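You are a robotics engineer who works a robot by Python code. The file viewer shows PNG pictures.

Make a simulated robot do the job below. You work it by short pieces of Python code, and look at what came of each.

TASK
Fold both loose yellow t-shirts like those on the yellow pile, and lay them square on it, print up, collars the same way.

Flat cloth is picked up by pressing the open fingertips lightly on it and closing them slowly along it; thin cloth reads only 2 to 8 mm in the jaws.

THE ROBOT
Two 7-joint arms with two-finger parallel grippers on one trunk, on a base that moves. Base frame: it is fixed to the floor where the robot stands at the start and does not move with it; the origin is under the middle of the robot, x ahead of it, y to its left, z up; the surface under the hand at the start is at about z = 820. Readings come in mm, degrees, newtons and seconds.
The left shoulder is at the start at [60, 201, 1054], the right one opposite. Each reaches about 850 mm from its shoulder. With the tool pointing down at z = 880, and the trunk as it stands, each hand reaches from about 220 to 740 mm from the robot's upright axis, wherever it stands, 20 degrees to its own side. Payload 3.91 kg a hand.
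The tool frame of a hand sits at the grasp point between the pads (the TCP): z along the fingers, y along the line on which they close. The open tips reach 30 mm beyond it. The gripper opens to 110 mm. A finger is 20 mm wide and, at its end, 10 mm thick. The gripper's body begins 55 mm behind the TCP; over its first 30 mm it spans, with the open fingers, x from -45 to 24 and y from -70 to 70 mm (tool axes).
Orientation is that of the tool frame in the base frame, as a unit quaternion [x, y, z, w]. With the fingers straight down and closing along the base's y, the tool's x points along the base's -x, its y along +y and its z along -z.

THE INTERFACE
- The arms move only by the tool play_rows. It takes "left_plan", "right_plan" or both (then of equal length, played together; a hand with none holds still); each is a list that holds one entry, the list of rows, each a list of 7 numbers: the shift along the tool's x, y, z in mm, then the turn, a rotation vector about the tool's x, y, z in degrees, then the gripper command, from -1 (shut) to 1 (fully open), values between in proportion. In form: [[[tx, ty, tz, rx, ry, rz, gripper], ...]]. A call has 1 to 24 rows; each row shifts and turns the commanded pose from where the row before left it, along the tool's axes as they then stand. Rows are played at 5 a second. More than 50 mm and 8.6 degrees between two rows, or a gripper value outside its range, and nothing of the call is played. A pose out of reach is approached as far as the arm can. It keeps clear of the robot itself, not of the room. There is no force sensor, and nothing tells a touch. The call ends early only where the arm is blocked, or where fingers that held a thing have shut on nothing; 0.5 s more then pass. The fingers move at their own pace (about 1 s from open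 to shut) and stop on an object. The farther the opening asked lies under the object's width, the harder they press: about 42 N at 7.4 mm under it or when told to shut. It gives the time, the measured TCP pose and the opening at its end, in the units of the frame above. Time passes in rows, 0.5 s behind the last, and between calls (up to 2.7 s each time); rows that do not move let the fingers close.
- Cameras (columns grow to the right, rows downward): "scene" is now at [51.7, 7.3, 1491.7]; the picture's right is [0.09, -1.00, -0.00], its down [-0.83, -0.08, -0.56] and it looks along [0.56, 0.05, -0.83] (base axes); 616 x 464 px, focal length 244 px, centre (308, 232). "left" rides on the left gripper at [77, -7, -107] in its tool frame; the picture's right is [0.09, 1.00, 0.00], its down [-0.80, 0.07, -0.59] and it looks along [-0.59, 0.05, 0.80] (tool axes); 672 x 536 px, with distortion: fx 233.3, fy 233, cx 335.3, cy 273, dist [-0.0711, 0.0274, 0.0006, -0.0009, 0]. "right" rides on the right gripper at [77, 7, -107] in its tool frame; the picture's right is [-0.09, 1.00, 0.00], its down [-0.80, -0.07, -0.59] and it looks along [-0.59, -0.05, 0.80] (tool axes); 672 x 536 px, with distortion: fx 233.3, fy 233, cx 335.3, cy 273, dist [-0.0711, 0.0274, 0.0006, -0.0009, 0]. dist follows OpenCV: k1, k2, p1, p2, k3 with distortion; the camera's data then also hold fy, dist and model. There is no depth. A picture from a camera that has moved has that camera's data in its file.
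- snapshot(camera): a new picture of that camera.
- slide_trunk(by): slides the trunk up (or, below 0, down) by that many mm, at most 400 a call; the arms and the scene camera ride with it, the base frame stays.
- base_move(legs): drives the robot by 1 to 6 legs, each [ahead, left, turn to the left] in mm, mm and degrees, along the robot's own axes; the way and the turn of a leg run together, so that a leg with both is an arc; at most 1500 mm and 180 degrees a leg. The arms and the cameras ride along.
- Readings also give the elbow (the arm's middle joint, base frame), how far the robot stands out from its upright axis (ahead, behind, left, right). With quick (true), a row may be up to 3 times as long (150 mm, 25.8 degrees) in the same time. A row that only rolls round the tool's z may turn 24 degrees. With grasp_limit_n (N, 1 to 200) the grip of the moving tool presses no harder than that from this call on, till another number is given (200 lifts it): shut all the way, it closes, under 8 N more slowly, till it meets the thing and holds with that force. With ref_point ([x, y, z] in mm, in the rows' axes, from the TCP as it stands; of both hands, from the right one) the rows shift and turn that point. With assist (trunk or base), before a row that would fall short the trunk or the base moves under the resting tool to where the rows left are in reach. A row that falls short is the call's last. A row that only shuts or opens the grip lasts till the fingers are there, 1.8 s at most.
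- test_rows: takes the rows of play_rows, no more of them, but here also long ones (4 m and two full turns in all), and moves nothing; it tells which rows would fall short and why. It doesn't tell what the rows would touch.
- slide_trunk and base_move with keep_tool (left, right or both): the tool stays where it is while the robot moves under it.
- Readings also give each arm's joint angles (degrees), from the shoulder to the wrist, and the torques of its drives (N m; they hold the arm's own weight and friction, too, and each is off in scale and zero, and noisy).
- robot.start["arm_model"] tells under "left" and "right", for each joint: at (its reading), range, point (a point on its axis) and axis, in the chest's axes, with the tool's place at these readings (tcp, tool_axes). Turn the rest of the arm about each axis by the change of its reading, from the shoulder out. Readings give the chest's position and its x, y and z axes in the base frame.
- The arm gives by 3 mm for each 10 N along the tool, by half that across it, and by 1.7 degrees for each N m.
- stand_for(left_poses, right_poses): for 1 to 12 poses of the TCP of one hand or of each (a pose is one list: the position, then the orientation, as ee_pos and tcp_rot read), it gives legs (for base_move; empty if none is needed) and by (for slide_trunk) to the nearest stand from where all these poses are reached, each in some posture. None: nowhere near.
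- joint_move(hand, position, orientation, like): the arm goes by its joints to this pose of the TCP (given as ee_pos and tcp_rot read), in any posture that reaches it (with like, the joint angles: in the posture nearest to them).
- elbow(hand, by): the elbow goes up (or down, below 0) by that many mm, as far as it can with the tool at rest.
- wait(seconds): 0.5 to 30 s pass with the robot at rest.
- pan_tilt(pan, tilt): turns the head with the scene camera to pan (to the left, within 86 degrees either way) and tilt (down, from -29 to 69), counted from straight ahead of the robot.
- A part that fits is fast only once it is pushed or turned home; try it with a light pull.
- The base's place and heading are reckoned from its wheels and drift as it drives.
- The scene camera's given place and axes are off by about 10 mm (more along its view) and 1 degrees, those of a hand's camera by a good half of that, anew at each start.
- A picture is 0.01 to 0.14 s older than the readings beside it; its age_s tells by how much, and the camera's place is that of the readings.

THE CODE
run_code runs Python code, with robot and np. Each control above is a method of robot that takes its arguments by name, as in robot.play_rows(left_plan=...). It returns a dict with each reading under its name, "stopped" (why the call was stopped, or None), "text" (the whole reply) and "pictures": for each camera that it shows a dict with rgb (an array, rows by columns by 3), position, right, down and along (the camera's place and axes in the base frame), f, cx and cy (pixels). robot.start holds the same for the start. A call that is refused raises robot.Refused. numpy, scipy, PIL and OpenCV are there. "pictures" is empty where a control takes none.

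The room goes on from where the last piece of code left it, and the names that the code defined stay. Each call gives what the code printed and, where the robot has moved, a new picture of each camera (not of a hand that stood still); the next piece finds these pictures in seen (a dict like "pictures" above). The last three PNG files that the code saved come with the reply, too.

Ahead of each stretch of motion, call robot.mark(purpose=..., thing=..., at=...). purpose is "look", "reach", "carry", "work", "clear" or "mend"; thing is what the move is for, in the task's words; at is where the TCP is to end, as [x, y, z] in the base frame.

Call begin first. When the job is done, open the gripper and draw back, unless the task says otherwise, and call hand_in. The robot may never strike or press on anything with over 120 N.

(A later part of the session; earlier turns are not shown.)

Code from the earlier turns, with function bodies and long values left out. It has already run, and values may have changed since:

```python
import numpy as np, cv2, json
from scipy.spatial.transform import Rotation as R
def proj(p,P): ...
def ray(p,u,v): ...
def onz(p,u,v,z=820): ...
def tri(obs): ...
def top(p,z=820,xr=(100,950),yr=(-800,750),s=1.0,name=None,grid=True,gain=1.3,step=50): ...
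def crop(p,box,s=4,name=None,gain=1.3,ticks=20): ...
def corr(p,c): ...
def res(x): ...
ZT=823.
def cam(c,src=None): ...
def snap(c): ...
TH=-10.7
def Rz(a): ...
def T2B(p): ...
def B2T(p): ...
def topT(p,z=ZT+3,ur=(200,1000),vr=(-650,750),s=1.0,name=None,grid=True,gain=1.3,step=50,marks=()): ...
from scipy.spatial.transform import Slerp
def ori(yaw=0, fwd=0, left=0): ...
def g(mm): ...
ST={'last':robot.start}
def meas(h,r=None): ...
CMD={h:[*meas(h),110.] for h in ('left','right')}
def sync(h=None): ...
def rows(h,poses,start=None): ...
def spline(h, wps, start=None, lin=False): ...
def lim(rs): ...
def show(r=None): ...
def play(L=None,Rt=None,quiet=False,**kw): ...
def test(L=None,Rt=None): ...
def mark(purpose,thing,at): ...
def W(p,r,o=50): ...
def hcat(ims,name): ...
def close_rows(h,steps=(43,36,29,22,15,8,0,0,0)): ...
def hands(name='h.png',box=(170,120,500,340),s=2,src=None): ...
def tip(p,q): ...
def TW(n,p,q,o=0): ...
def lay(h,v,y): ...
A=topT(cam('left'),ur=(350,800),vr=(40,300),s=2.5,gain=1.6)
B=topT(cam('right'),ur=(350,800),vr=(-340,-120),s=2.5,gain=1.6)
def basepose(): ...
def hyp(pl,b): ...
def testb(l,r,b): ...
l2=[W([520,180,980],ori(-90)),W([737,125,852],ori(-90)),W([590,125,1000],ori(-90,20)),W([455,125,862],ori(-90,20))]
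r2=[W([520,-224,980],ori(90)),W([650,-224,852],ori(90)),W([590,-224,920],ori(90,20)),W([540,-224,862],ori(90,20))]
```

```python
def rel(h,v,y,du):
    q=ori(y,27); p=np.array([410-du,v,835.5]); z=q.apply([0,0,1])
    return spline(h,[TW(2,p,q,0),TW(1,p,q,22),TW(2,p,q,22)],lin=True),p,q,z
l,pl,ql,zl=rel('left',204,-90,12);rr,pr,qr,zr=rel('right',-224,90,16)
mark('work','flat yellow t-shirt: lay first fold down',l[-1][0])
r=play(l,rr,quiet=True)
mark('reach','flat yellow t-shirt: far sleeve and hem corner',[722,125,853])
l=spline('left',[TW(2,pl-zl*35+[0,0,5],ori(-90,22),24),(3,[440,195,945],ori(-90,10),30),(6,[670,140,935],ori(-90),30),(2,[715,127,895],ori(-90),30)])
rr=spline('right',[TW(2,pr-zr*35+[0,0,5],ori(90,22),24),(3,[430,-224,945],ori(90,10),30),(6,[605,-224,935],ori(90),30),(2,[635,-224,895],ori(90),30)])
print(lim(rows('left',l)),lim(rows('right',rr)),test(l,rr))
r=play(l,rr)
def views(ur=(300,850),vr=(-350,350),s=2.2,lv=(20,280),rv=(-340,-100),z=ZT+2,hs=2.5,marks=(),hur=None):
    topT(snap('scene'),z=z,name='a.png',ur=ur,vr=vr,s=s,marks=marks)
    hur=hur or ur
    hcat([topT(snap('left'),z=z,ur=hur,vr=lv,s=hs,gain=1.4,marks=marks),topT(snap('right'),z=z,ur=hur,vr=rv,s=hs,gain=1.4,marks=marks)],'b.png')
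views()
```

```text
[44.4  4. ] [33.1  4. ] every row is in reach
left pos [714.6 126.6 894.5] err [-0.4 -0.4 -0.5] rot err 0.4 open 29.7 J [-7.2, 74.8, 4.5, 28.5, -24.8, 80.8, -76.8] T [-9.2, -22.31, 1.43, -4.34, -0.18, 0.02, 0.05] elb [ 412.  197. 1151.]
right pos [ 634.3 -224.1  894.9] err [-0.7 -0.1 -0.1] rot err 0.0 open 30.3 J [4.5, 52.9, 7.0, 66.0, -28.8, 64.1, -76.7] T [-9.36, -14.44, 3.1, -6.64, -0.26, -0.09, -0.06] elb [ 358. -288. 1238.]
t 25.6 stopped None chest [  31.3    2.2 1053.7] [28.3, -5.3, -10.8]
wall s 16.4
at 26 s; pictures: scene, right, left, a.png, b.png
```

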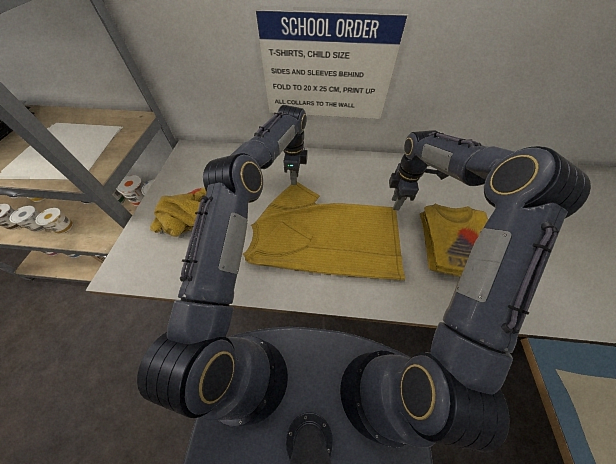

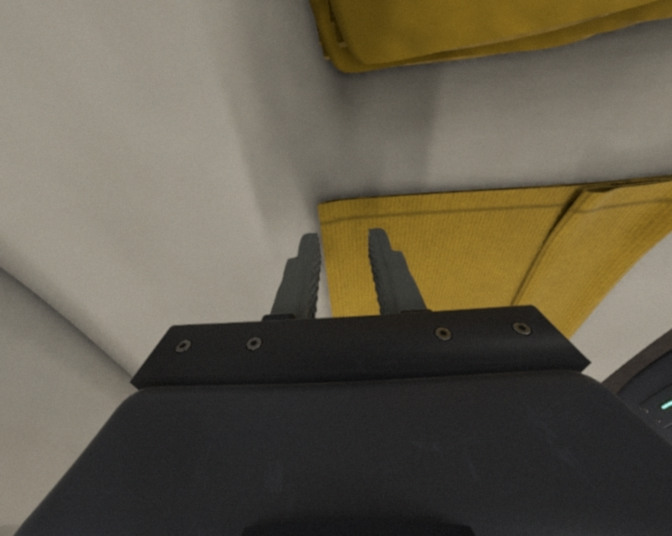

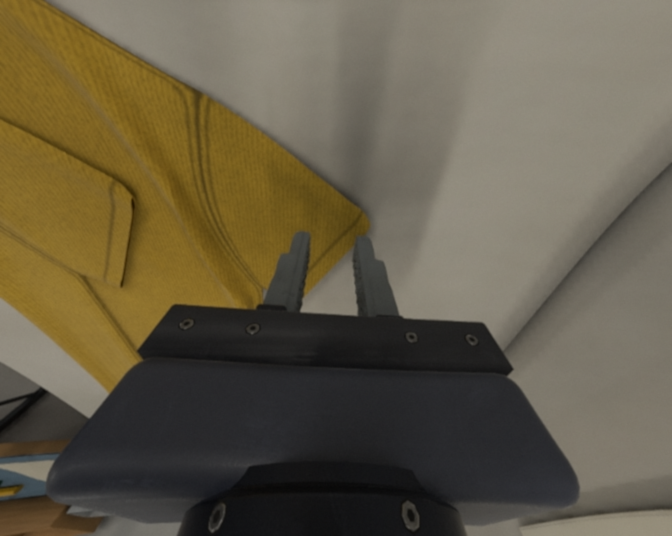

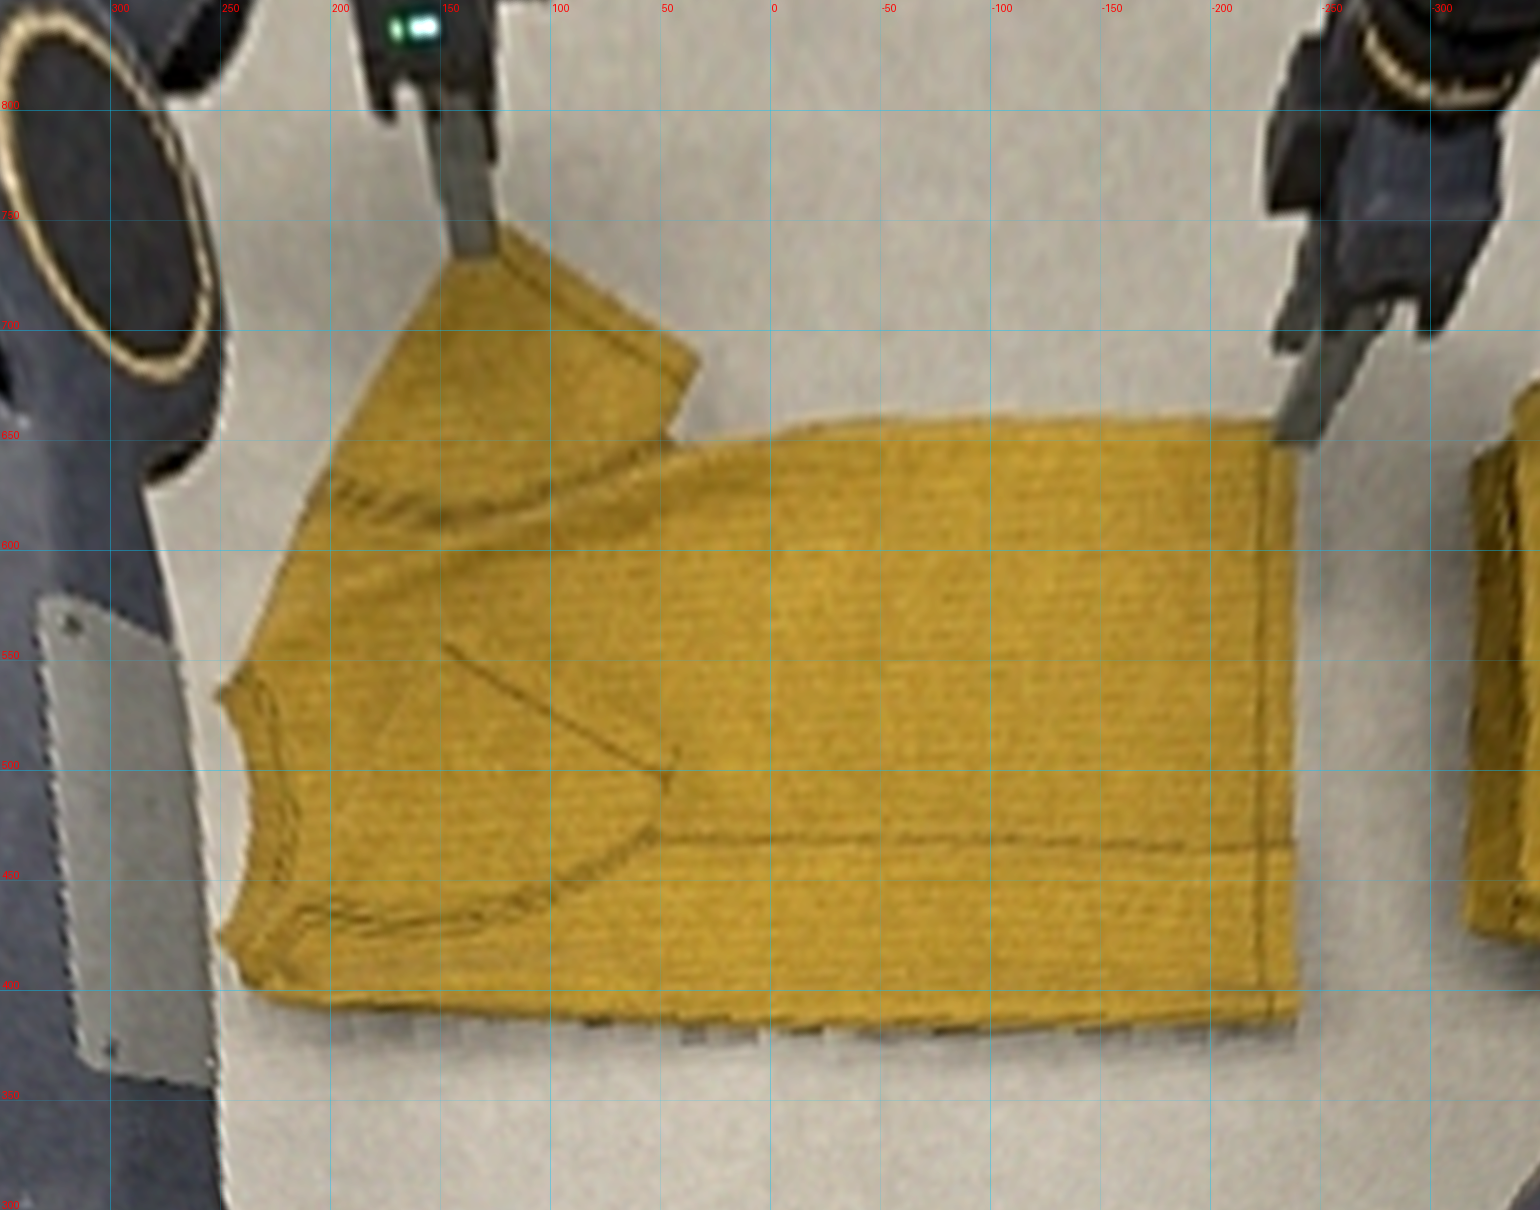

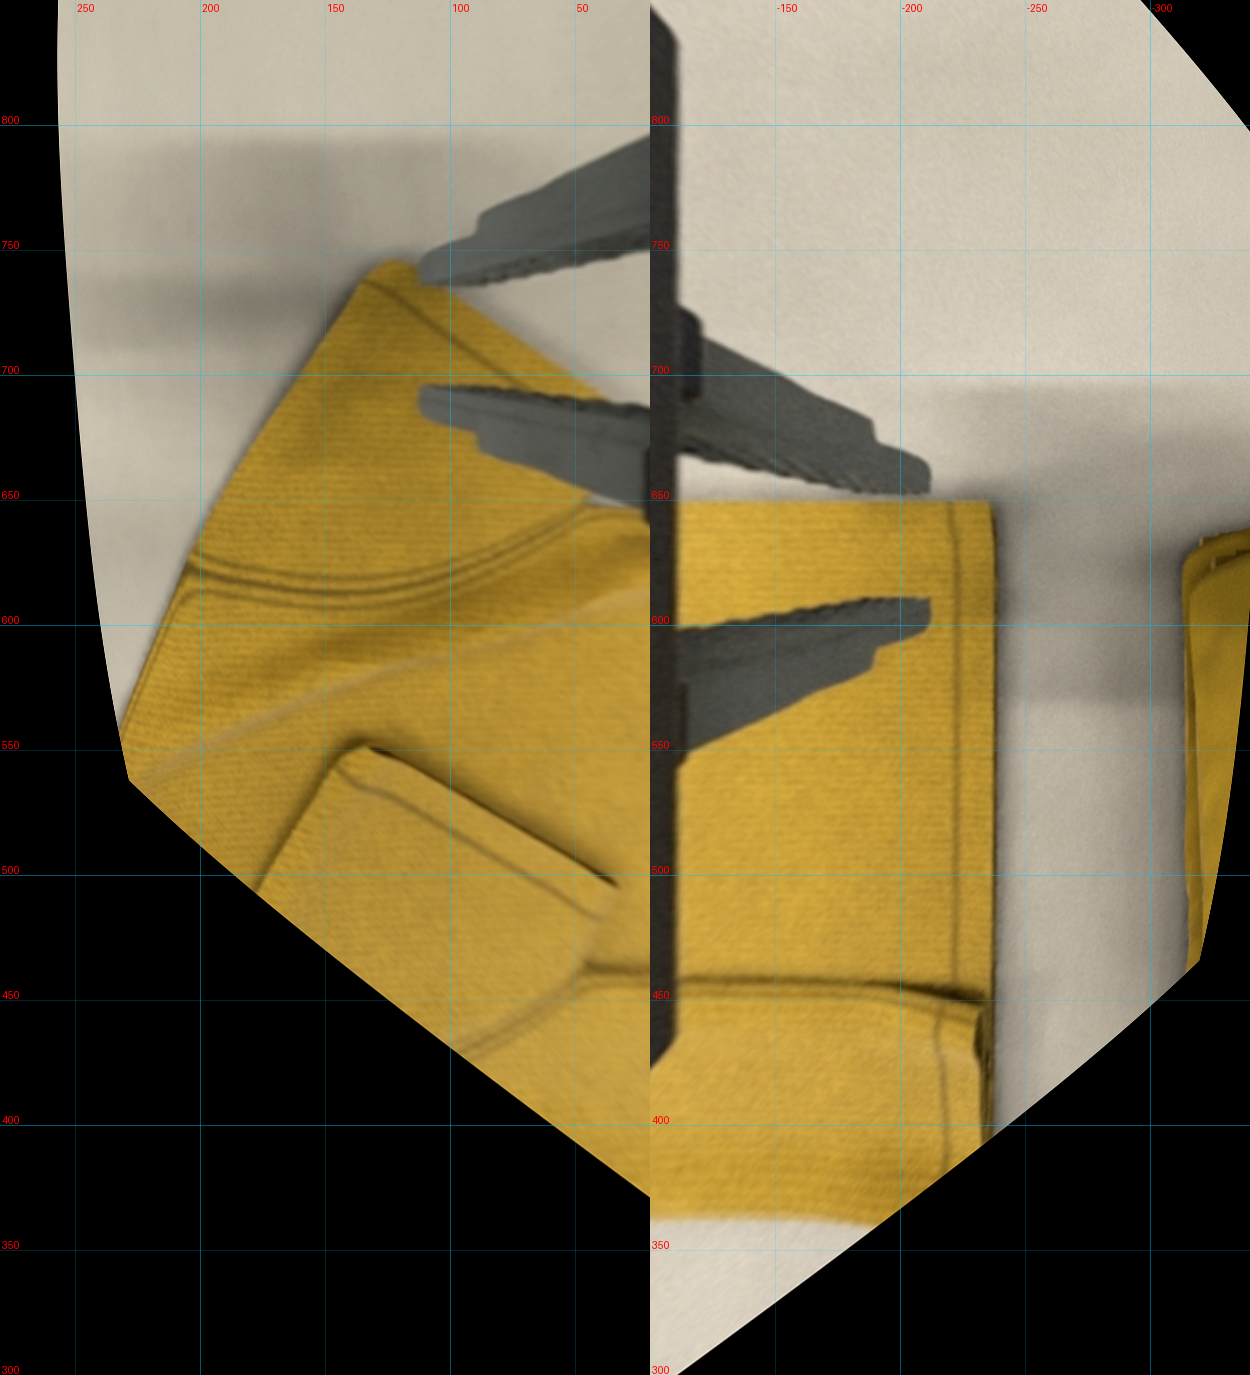

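```python
def pinch(h,shift,o0=None,step=6.5,hold=2):
    # close slowly from the present opening while the TCP shifts by 'shift'
    p,q,o=CMD[h]; o0=o0 or o
    seq=list(np.arange(o0-step,7,-step))+[0]
    out=[(p+np.asarray(shift,float)*min(1,(o0-s)/(o0-3.5)),q,s) for s in seq]
    return out+[out[-1]]*hold
def same(a,b):
    n=max(len(a),len(b)); return a+[a[-1]]*(n-len(a)), b+[b[-1]]*(n-len(b))
mark('reach','flat yellow t-shirt: far sleeve and hem corner',[721,123,852])
l=spline('left',[(2,[721,123,860],ori(-90),28),(2,[721,123,849],ori(-90),28),(1,[721,123,849],ori(-90),28)],lin=True)
rr=spline('right',[(2,[631,-223,860],ori(90),28),(2,[631,-223,849],ori(90),28),(1,[631,-223,849],ori(90),28)],lin=True)
r=play(l,rr)
hands('h0.png',box=(230,170,450,320),s=3)
```

```text
left pos [721.1 122.8 852.5] err [ 0.1 -0.2  3.5] rot err 0.4 open 27.0 J [-6.3, 80.5, 4.3, 24.3, -24.9, 78.6, -77.4] T [-6.54, -17.13, 0.94, -3.09, -0.11, 0.19, -0.02] elb [ 419.  189. 1119.]
right pos [ 630.  -223.4  852.2] err [-1.  -0.4  3.2] rot err 0.2 open 27.3 J [5.6, 56.4, 6.1, 67.8, -29.8, 58.6, -75.8] T [-8.27, -11.45, 2.07, -4.99, -0.23, -0.07, -0.06] elb [ 369. -289. 1220.]
t 27.0 stopped None chest [  30.2    2.2 1053.8] [28.2, -5.3, -10.8]
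wall s 15.9
at 27 s; pictures: scene, right, left, h0.png
```

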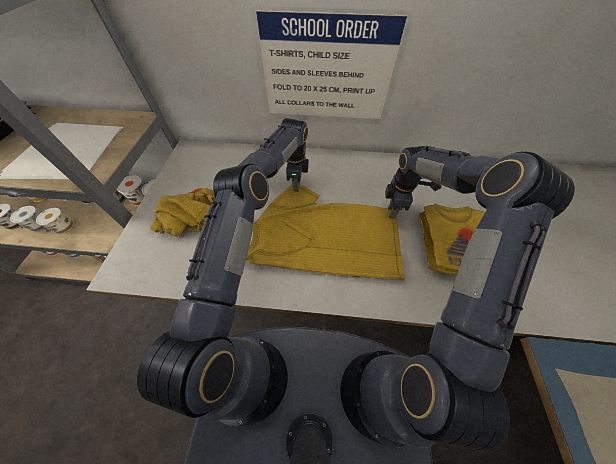

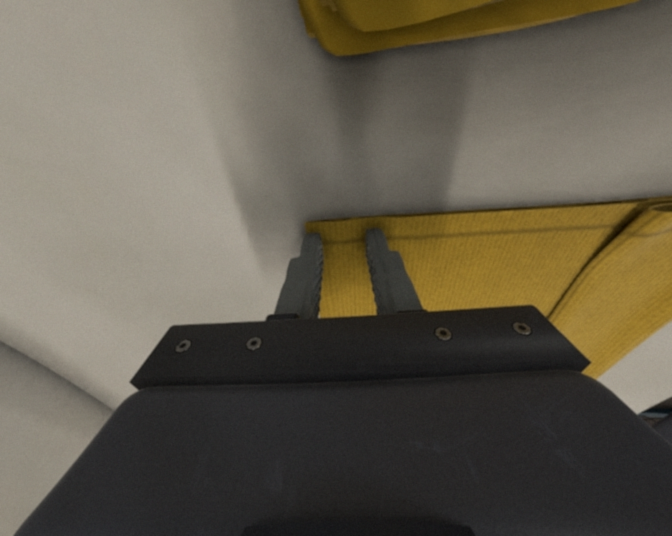

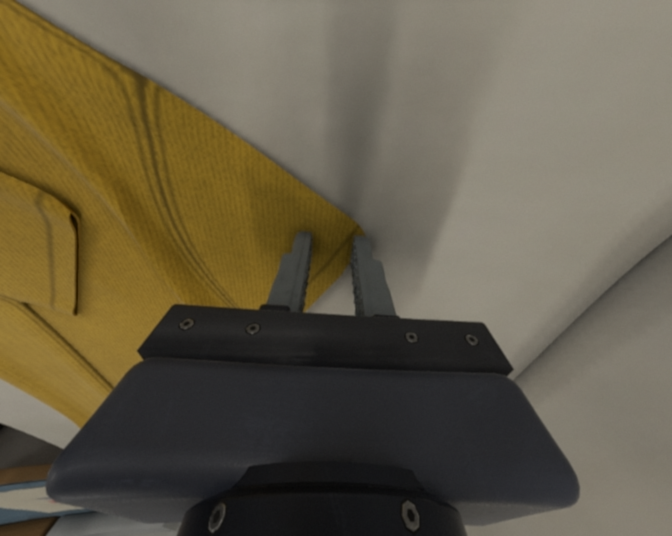

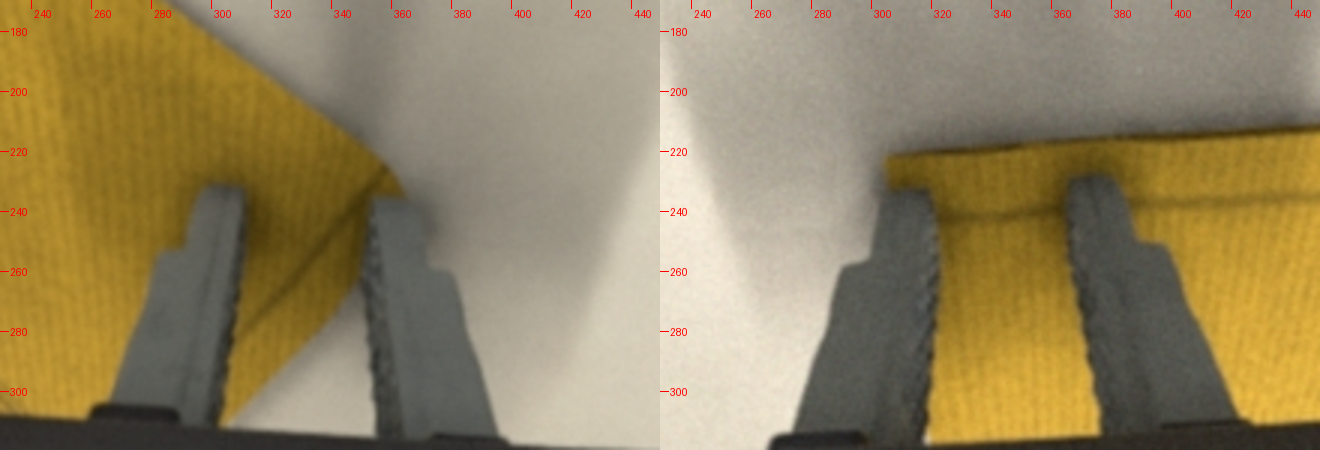

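```python
l,rr=same(pinch('left',[-5,0,0],step=6),pinch('right',[-11,0,0],step=6))
print([x[2] for x in l])
r=play(l,rr)
hands('h0.png',box=(230,170,450,320),s=3)
```

```text
[np.float64(22.0), np.float64(16.0), np.float64(10.0), 0, 0, 0]
left pos [717.5 123.1 852.6] err [1.5 0.1 3.6] rot err 0.4 open 1.8 J [-6.2, 78.7, 4.3, 27.9, -24.9, 76.7, -76.7] T [-6.8, -17.63, 1.26, -1.88, -0.04, 0.56, 0.09] elb [ 417.  194. 1128.]
right pos [ 620.5 -223.1  852.4] err [ 0.5 -0.1  3.4] rot err 0.4 open 2.7 J [5.5, 54.7, 5.8, 71.2, -30.2, 56.7, -74.7] T [-6.89, -11.81, 2.17, -3.58, -0.08, 0.18, -0.1] elb [ 363. -291. 1228.]
t 28.3 stopped None chest [  30.6    2.2 1053.6] [28.3, -5.3, -10.8]
wall s 28.5
at 28 s; pictures: scene, right, left, h0.png
```

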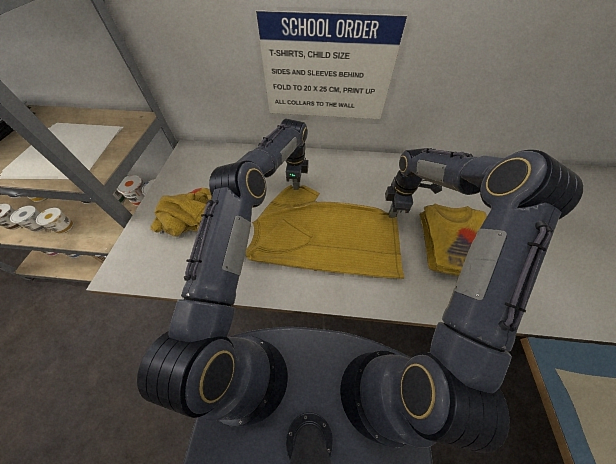

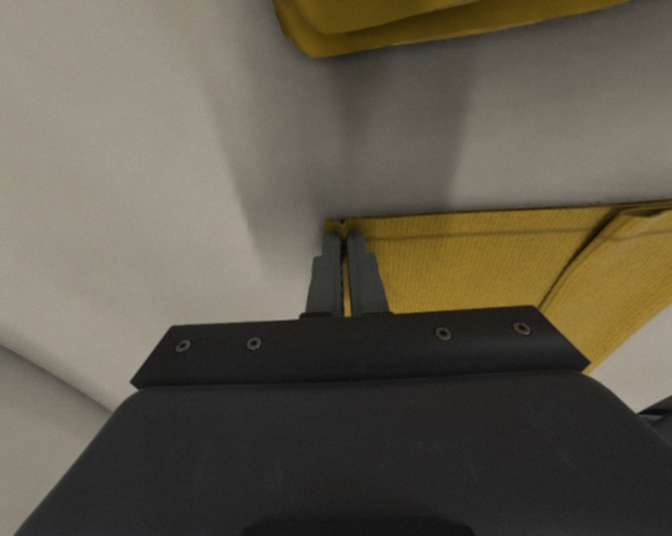

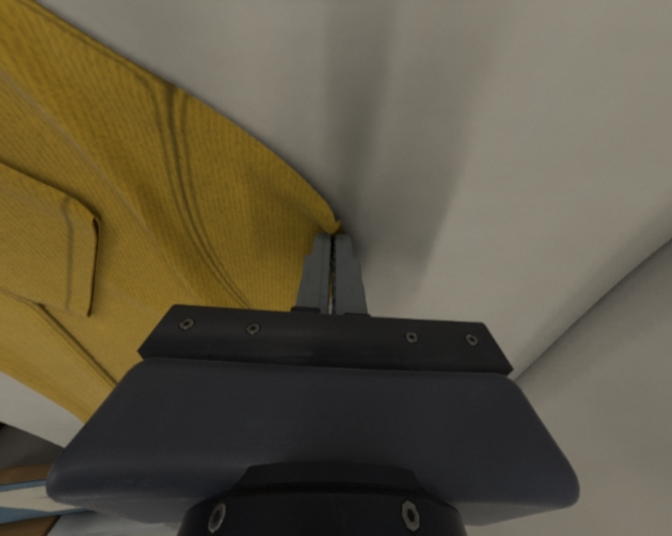

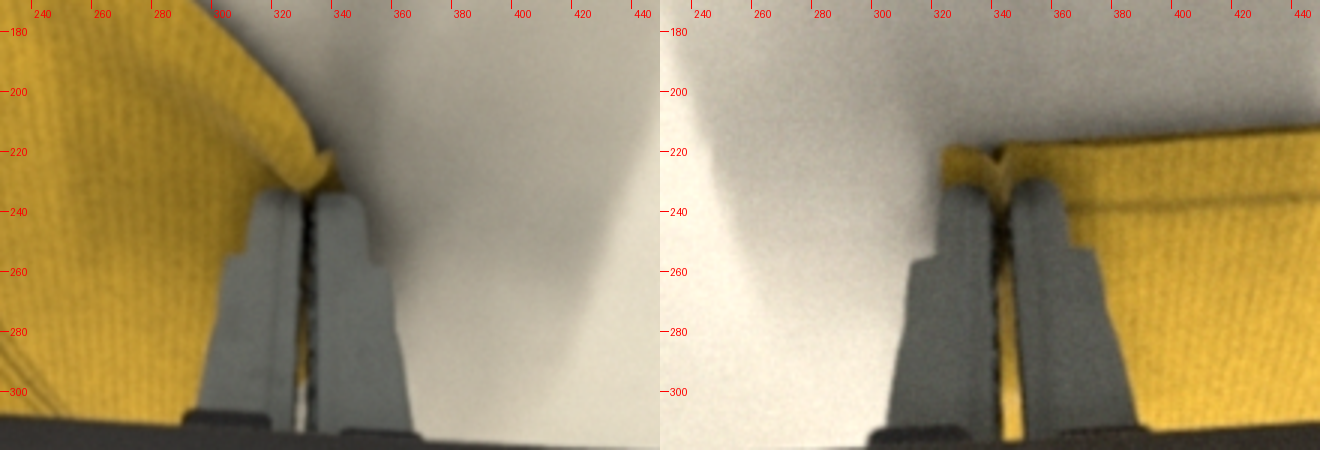

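```python
def arc(h,p1,H,q1,n,z0=822.5,o=0):
    # fingertip goes from where it is to p1 on a half ellipse of height H
    p,q,_=CMD[h]; p0=p+30*q.apply([0,0,1]); p0[2]=z0; p1=np.asarray(p1,float)
    S=Slerp([0,1],R.concatenate([q,q1])); out=[]
    for i in range(1,n+1):
        t=i/n; s=0.75*t+0.25*(3*t*t-2*t**3); a=np.pi*s
        P=p0+(p1-p0)*(1-np.cos(a))/2; P[2]+=H*np.sin(a); Q=S(t)
        out.append((tip(P,Q),Q,o))
    return out
l=arc('left',[457,123,845],108,ori(-90,35),14);rr=arc('right',[552,-223,842],26,ori(90,35),14)
print(lim(rows('left',l)),lim(rows('right',rr)),test(l,rr))
mark('work','flat yellow t-shirt: fold second side',l[-1][0])
r=play(l,rr)
views(ur=(300,700),z=ZT+8)
```

```text
[34.   2.5] [10.1  2.5] every row is in reach
left pos [439.2 123.3 869.5] err [-0.5  0.3 -0.1] rot err 0.2 open 1.8 J [-27.1, 38.3, -11.2, 135.7, -135.8, 30.2, 58.1] T [-4.13, -10.06, 1.67, -0.86, -0.21, 0.8, 0.04] elb [ 275.  206. 1336.]
right pos [ 533.4 -223.7  866.9] err [-1.4 -0.7  0.3] rot err 0.2 open 2.7 J [-32.9, 47.3, -48.3, 119.8, -45.5, -18.5, -41.2] T [-6.77, -8.43, -2.44, -4.44, 0.22, -0.44, -0.18] elb [ 297. -150. 1316.]
t 32.0 stopped None chest [  30.1    2.5 1053.9] [28.2, -5.3, -10.8]
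wall s 78.8
at 32 s; pictures: scene, right, left, a.png, b.png
```

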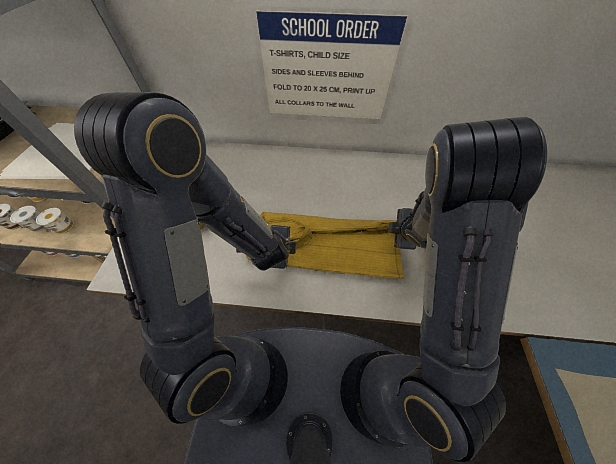

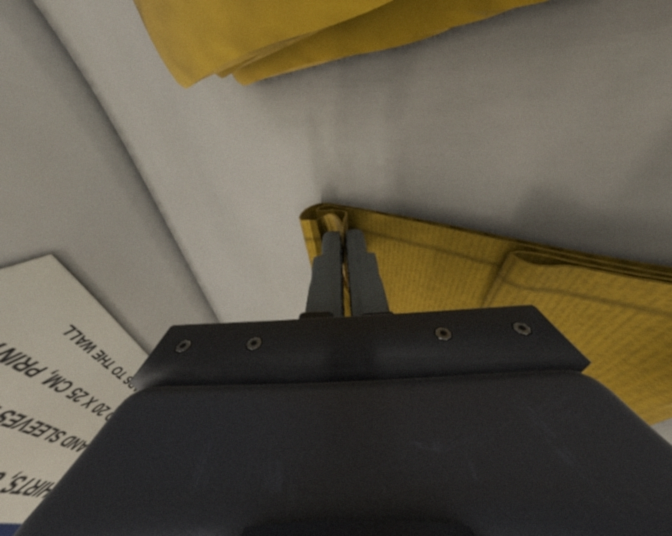

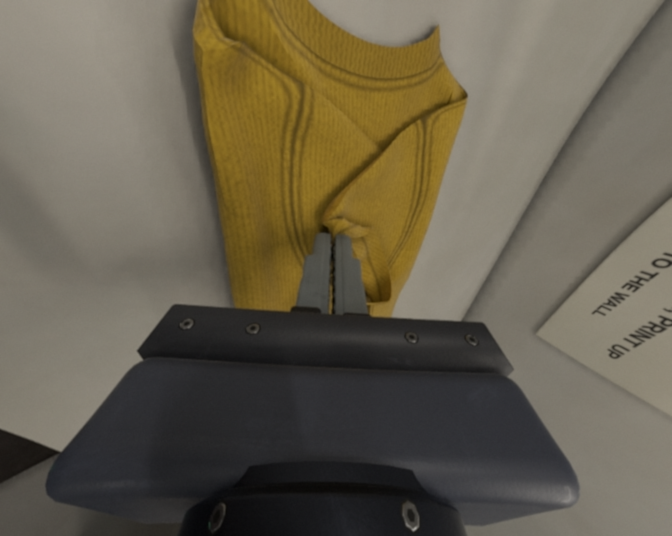

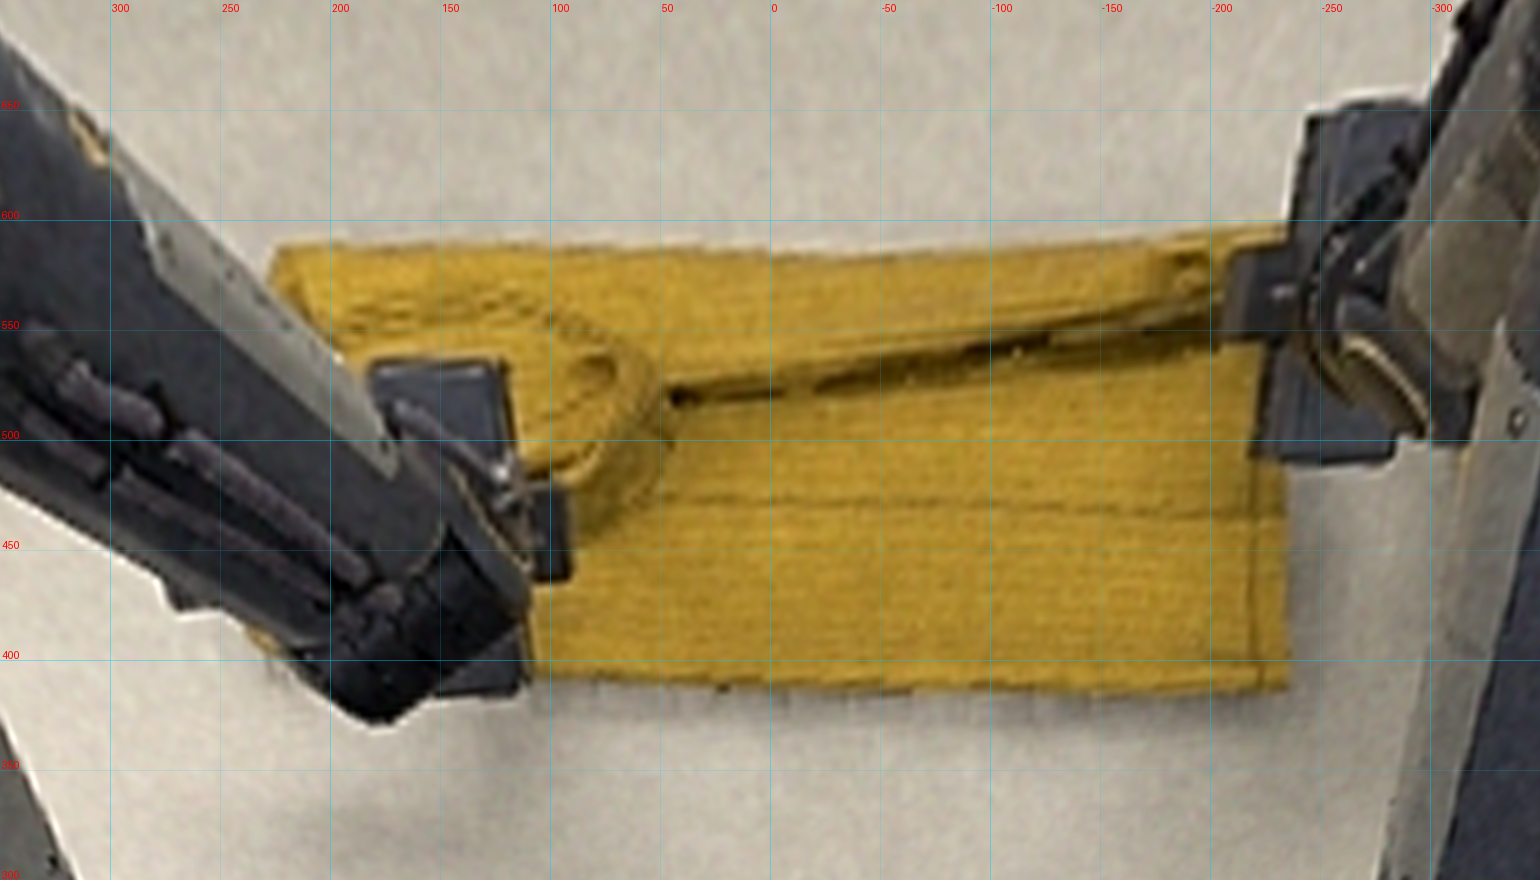

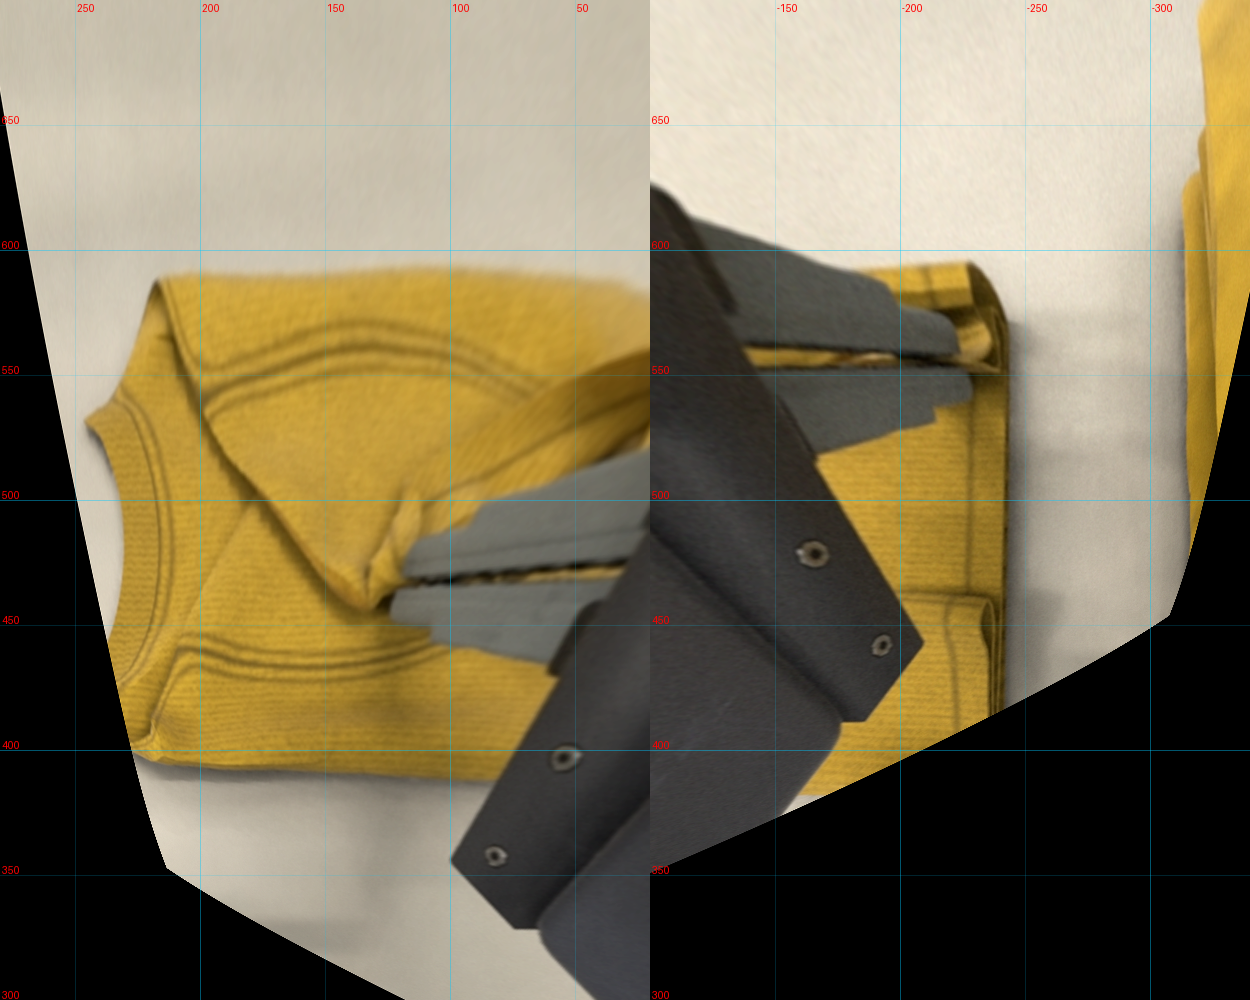

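```python
ql=ori(-90,35);qr=ori(90,35)
l=spline('left',[TW(2,[453,123,845],ql,0),TW(1,[453,123,846],ql,24),TW(2,[453,123,846],ql,24)],lin=True)
rr=spline('right',[TW(2,[538,-223,842],qr,0),TW(1,[538,-223,842],qr,24),TW(2,[538,-223,842],qr,24)],lin=True)
l+=spline('left',[TW(3,[420,123,858],ori(-90,28),24),TW(3,[440,120,930],ori(-90,12),30),TW(3,[500,110,985],ori(-100,0),36)],start=l[-1])
rr+=spline('right',[TW(3,[503,-223,850],ori(90,30),24),TW(3,[470,-235,920],ori(85,15),30),TW(3,[440,-260,965],ori(70,5),36)],start=rr[-1])
print(lim(rows('left',l)),lim(rows('right',rr)),test(l,rr))
mark('clear','flat yellow t-shirt: second side',l[-1][0])
r=play(l,rr)
views(ur=(300,700),z=ZT+8)
```

```text
[31.9  5.3] [31.2  6. ] every row is in reach
left pos [ 499.2  110.2 1014.8] err [-0.8  0.2 -0.2] rot err 0.3 open 36.9 J [-17.7, 30.4, 2.6, 92.0, -22.0, 66.4, -69.9] T [-5.76, -12.98, 2.66, -3.67, -0.15, -0.03, 0.09] elb [ 251.  255. 1346.]
right pos [ 436.3 -260.1  995. ] err [-1.1 -0.1  0.1] rot err 0.3 open 36.6 J [-1.2, 11.7, -3.0, 111.8, -24.0, 53.2, -58.5] T [-4.51, -6.0, 2.8, -7.42, -0.26, -0.15, -0.08] elb [ 156. -310. 1365.]
t 36.3 stopped None chest [  29.8    2.2 1053.6] [28.2, -5.2, -10.8]
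wall s 49.3
at 36 s; pictures: scene, right, left, a.png, b.png
```

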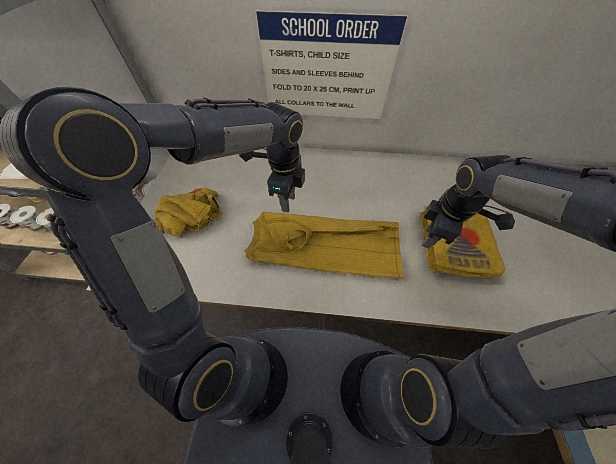

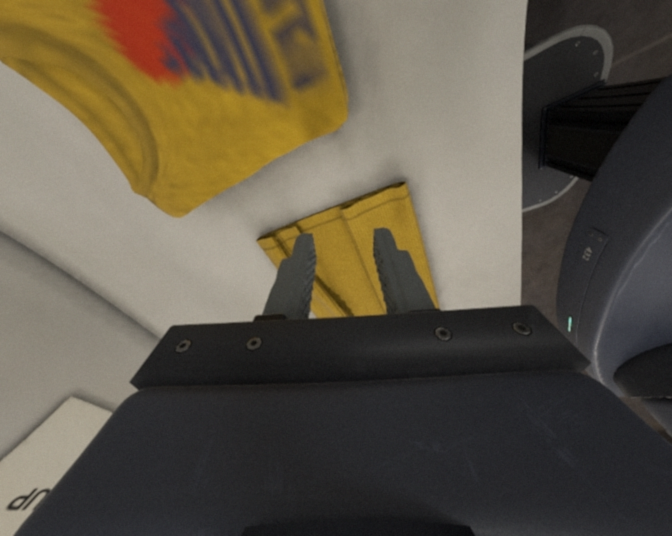

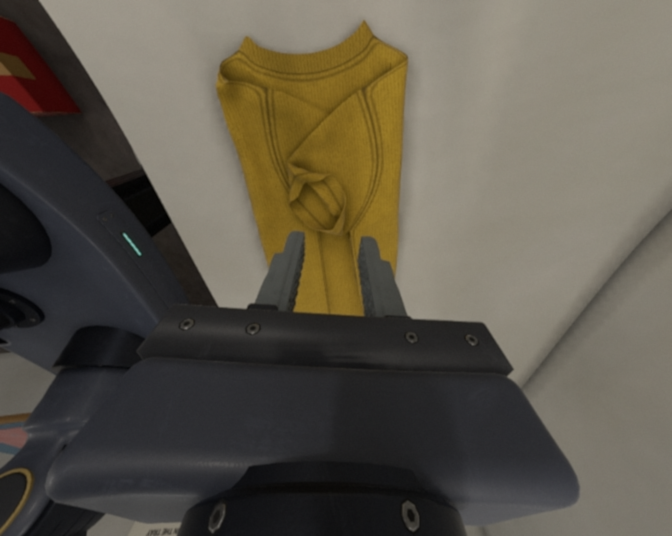

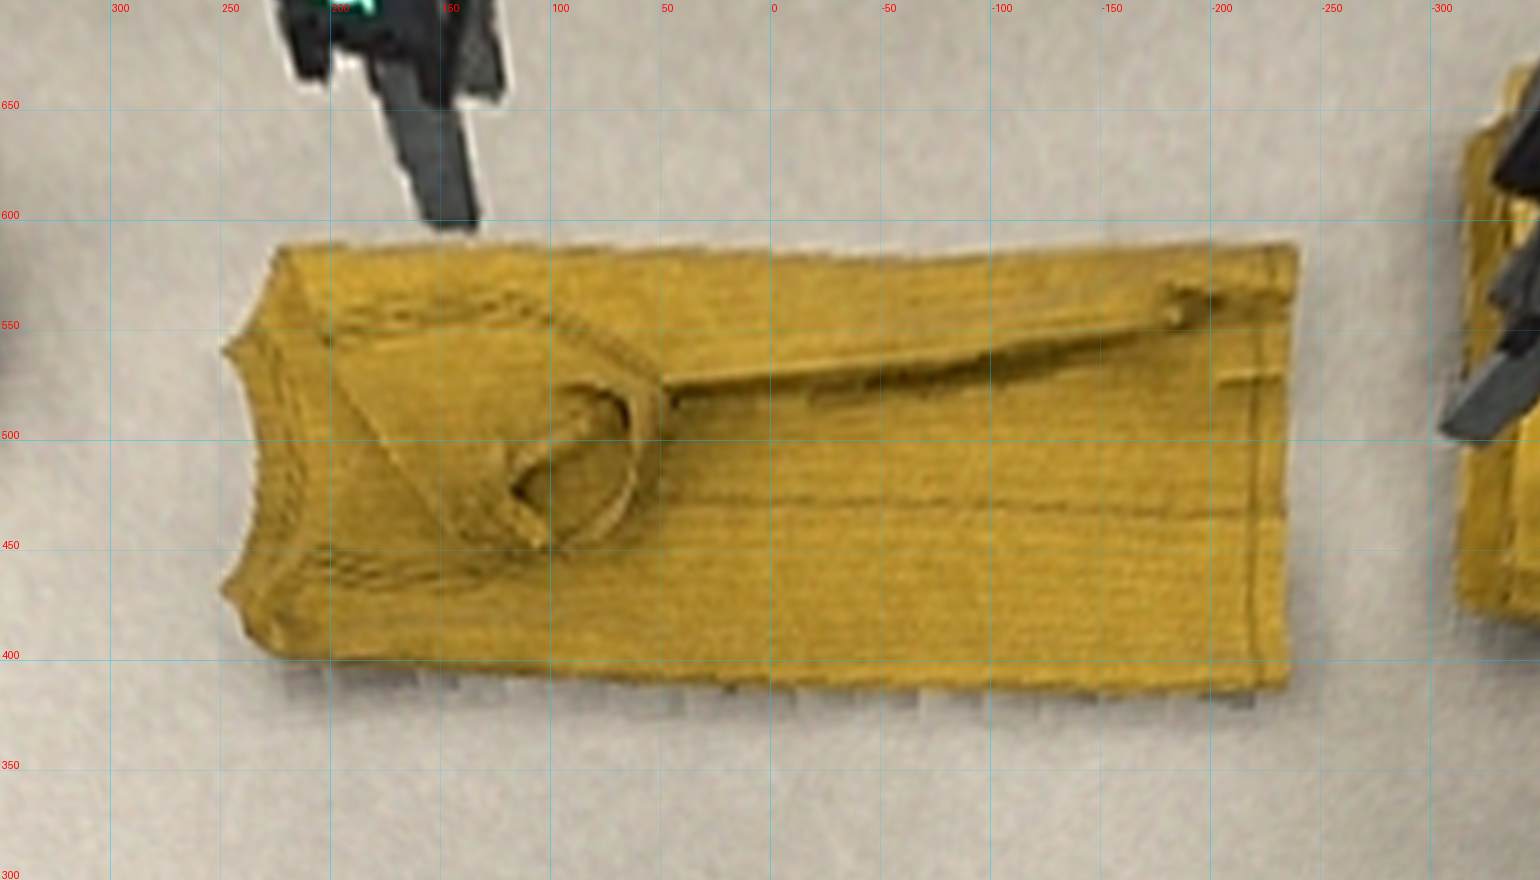

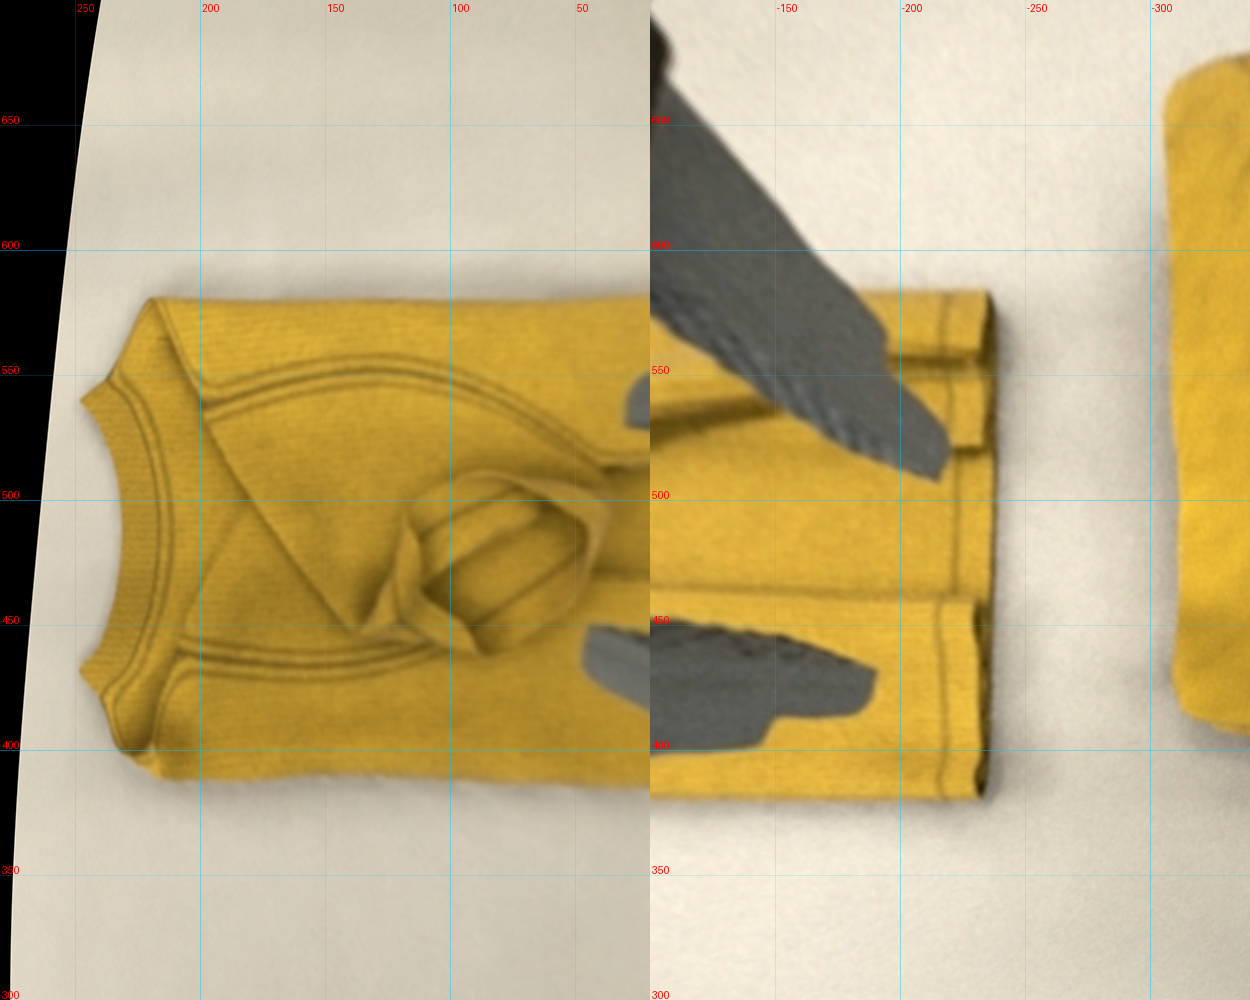

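```python
P3=dict(seen)
hcat([crop(seen['left'],(250,130,390,260),6,gain=1.7),crop(seen['scene'],(270,205,330,265),12,gain=1.5,ticks=10)],'a.png')
crop(seen['right'],(240,170,440,320),6,'b.png',gain=1.5)
```

```text
at 36 s; pictures: a.png, b.png
```

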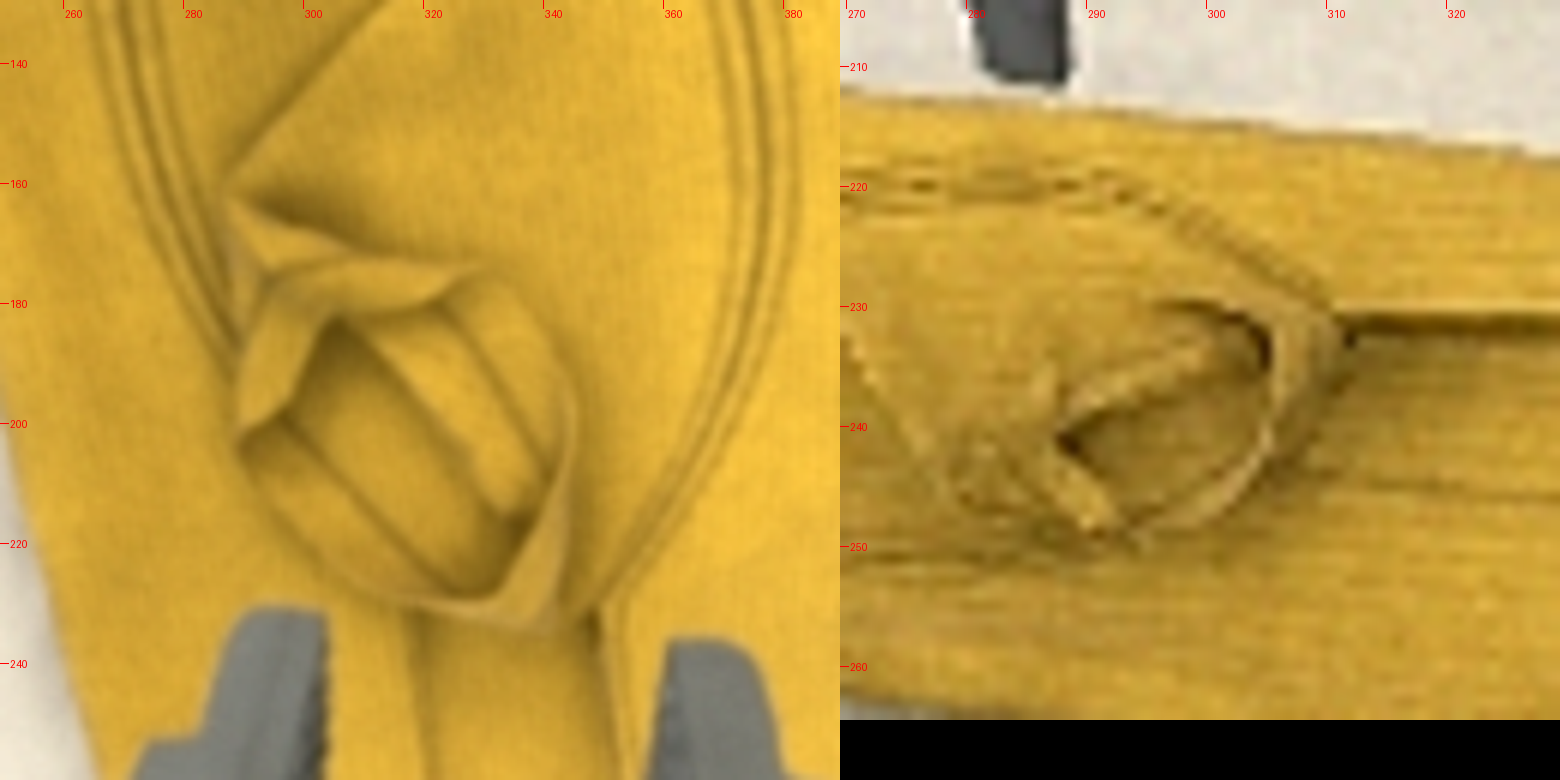

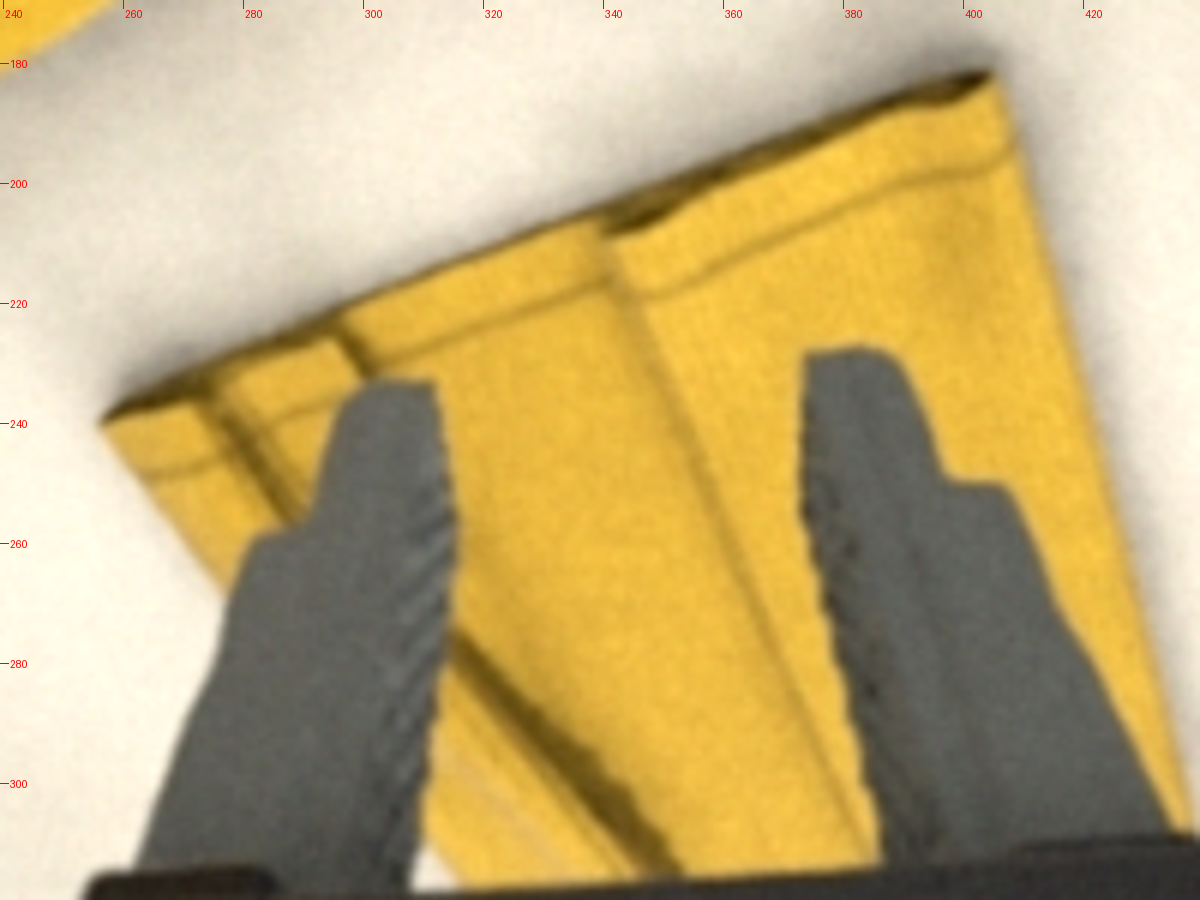

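```python
Lc,Sc,Rc=cam('left'),cam('scene'),cam('right')
for a,b in [((288,203),(292,249)),((304,182),(287.5,241)),((340,234),(305.5,238)),((330,174),(287,234.5)),((287,161),(279,246)),((350,232),(312,232))]:
    X,e=tri([(Lc,*a),(Sc,*b)]);print(B2T(X),e)
def triT(*o):
    X,e=tri(o);return np.round(B2T(X),1),np.round(np.abs(e).max(),1)
```

```text
[440.93  95.85 850.52] [array([-1. , -1.3]), array([ 0.6, -0.3])]
[465.95 116.02 850.58] [array([0.5, 0.8]), array([-0.3,  0.1])]
[494.26  53.87 847.  ] [array([-5.7, -6. ]), array([ 2.6, -2.2])]
[495.65 121.31 842.23] [array([-0.2, -0.3]), array([ 0.1, -0.1])]
[449.53 139.98 844.41] [array([0.2, 0.3]), array([-0.1,  0. ])]
[514.3   43.06 840.34] [array([-0.2, -0.2]), array([ 0.1, -0.1])]
at 36 s; pictures: none, as the robot has not moved
```

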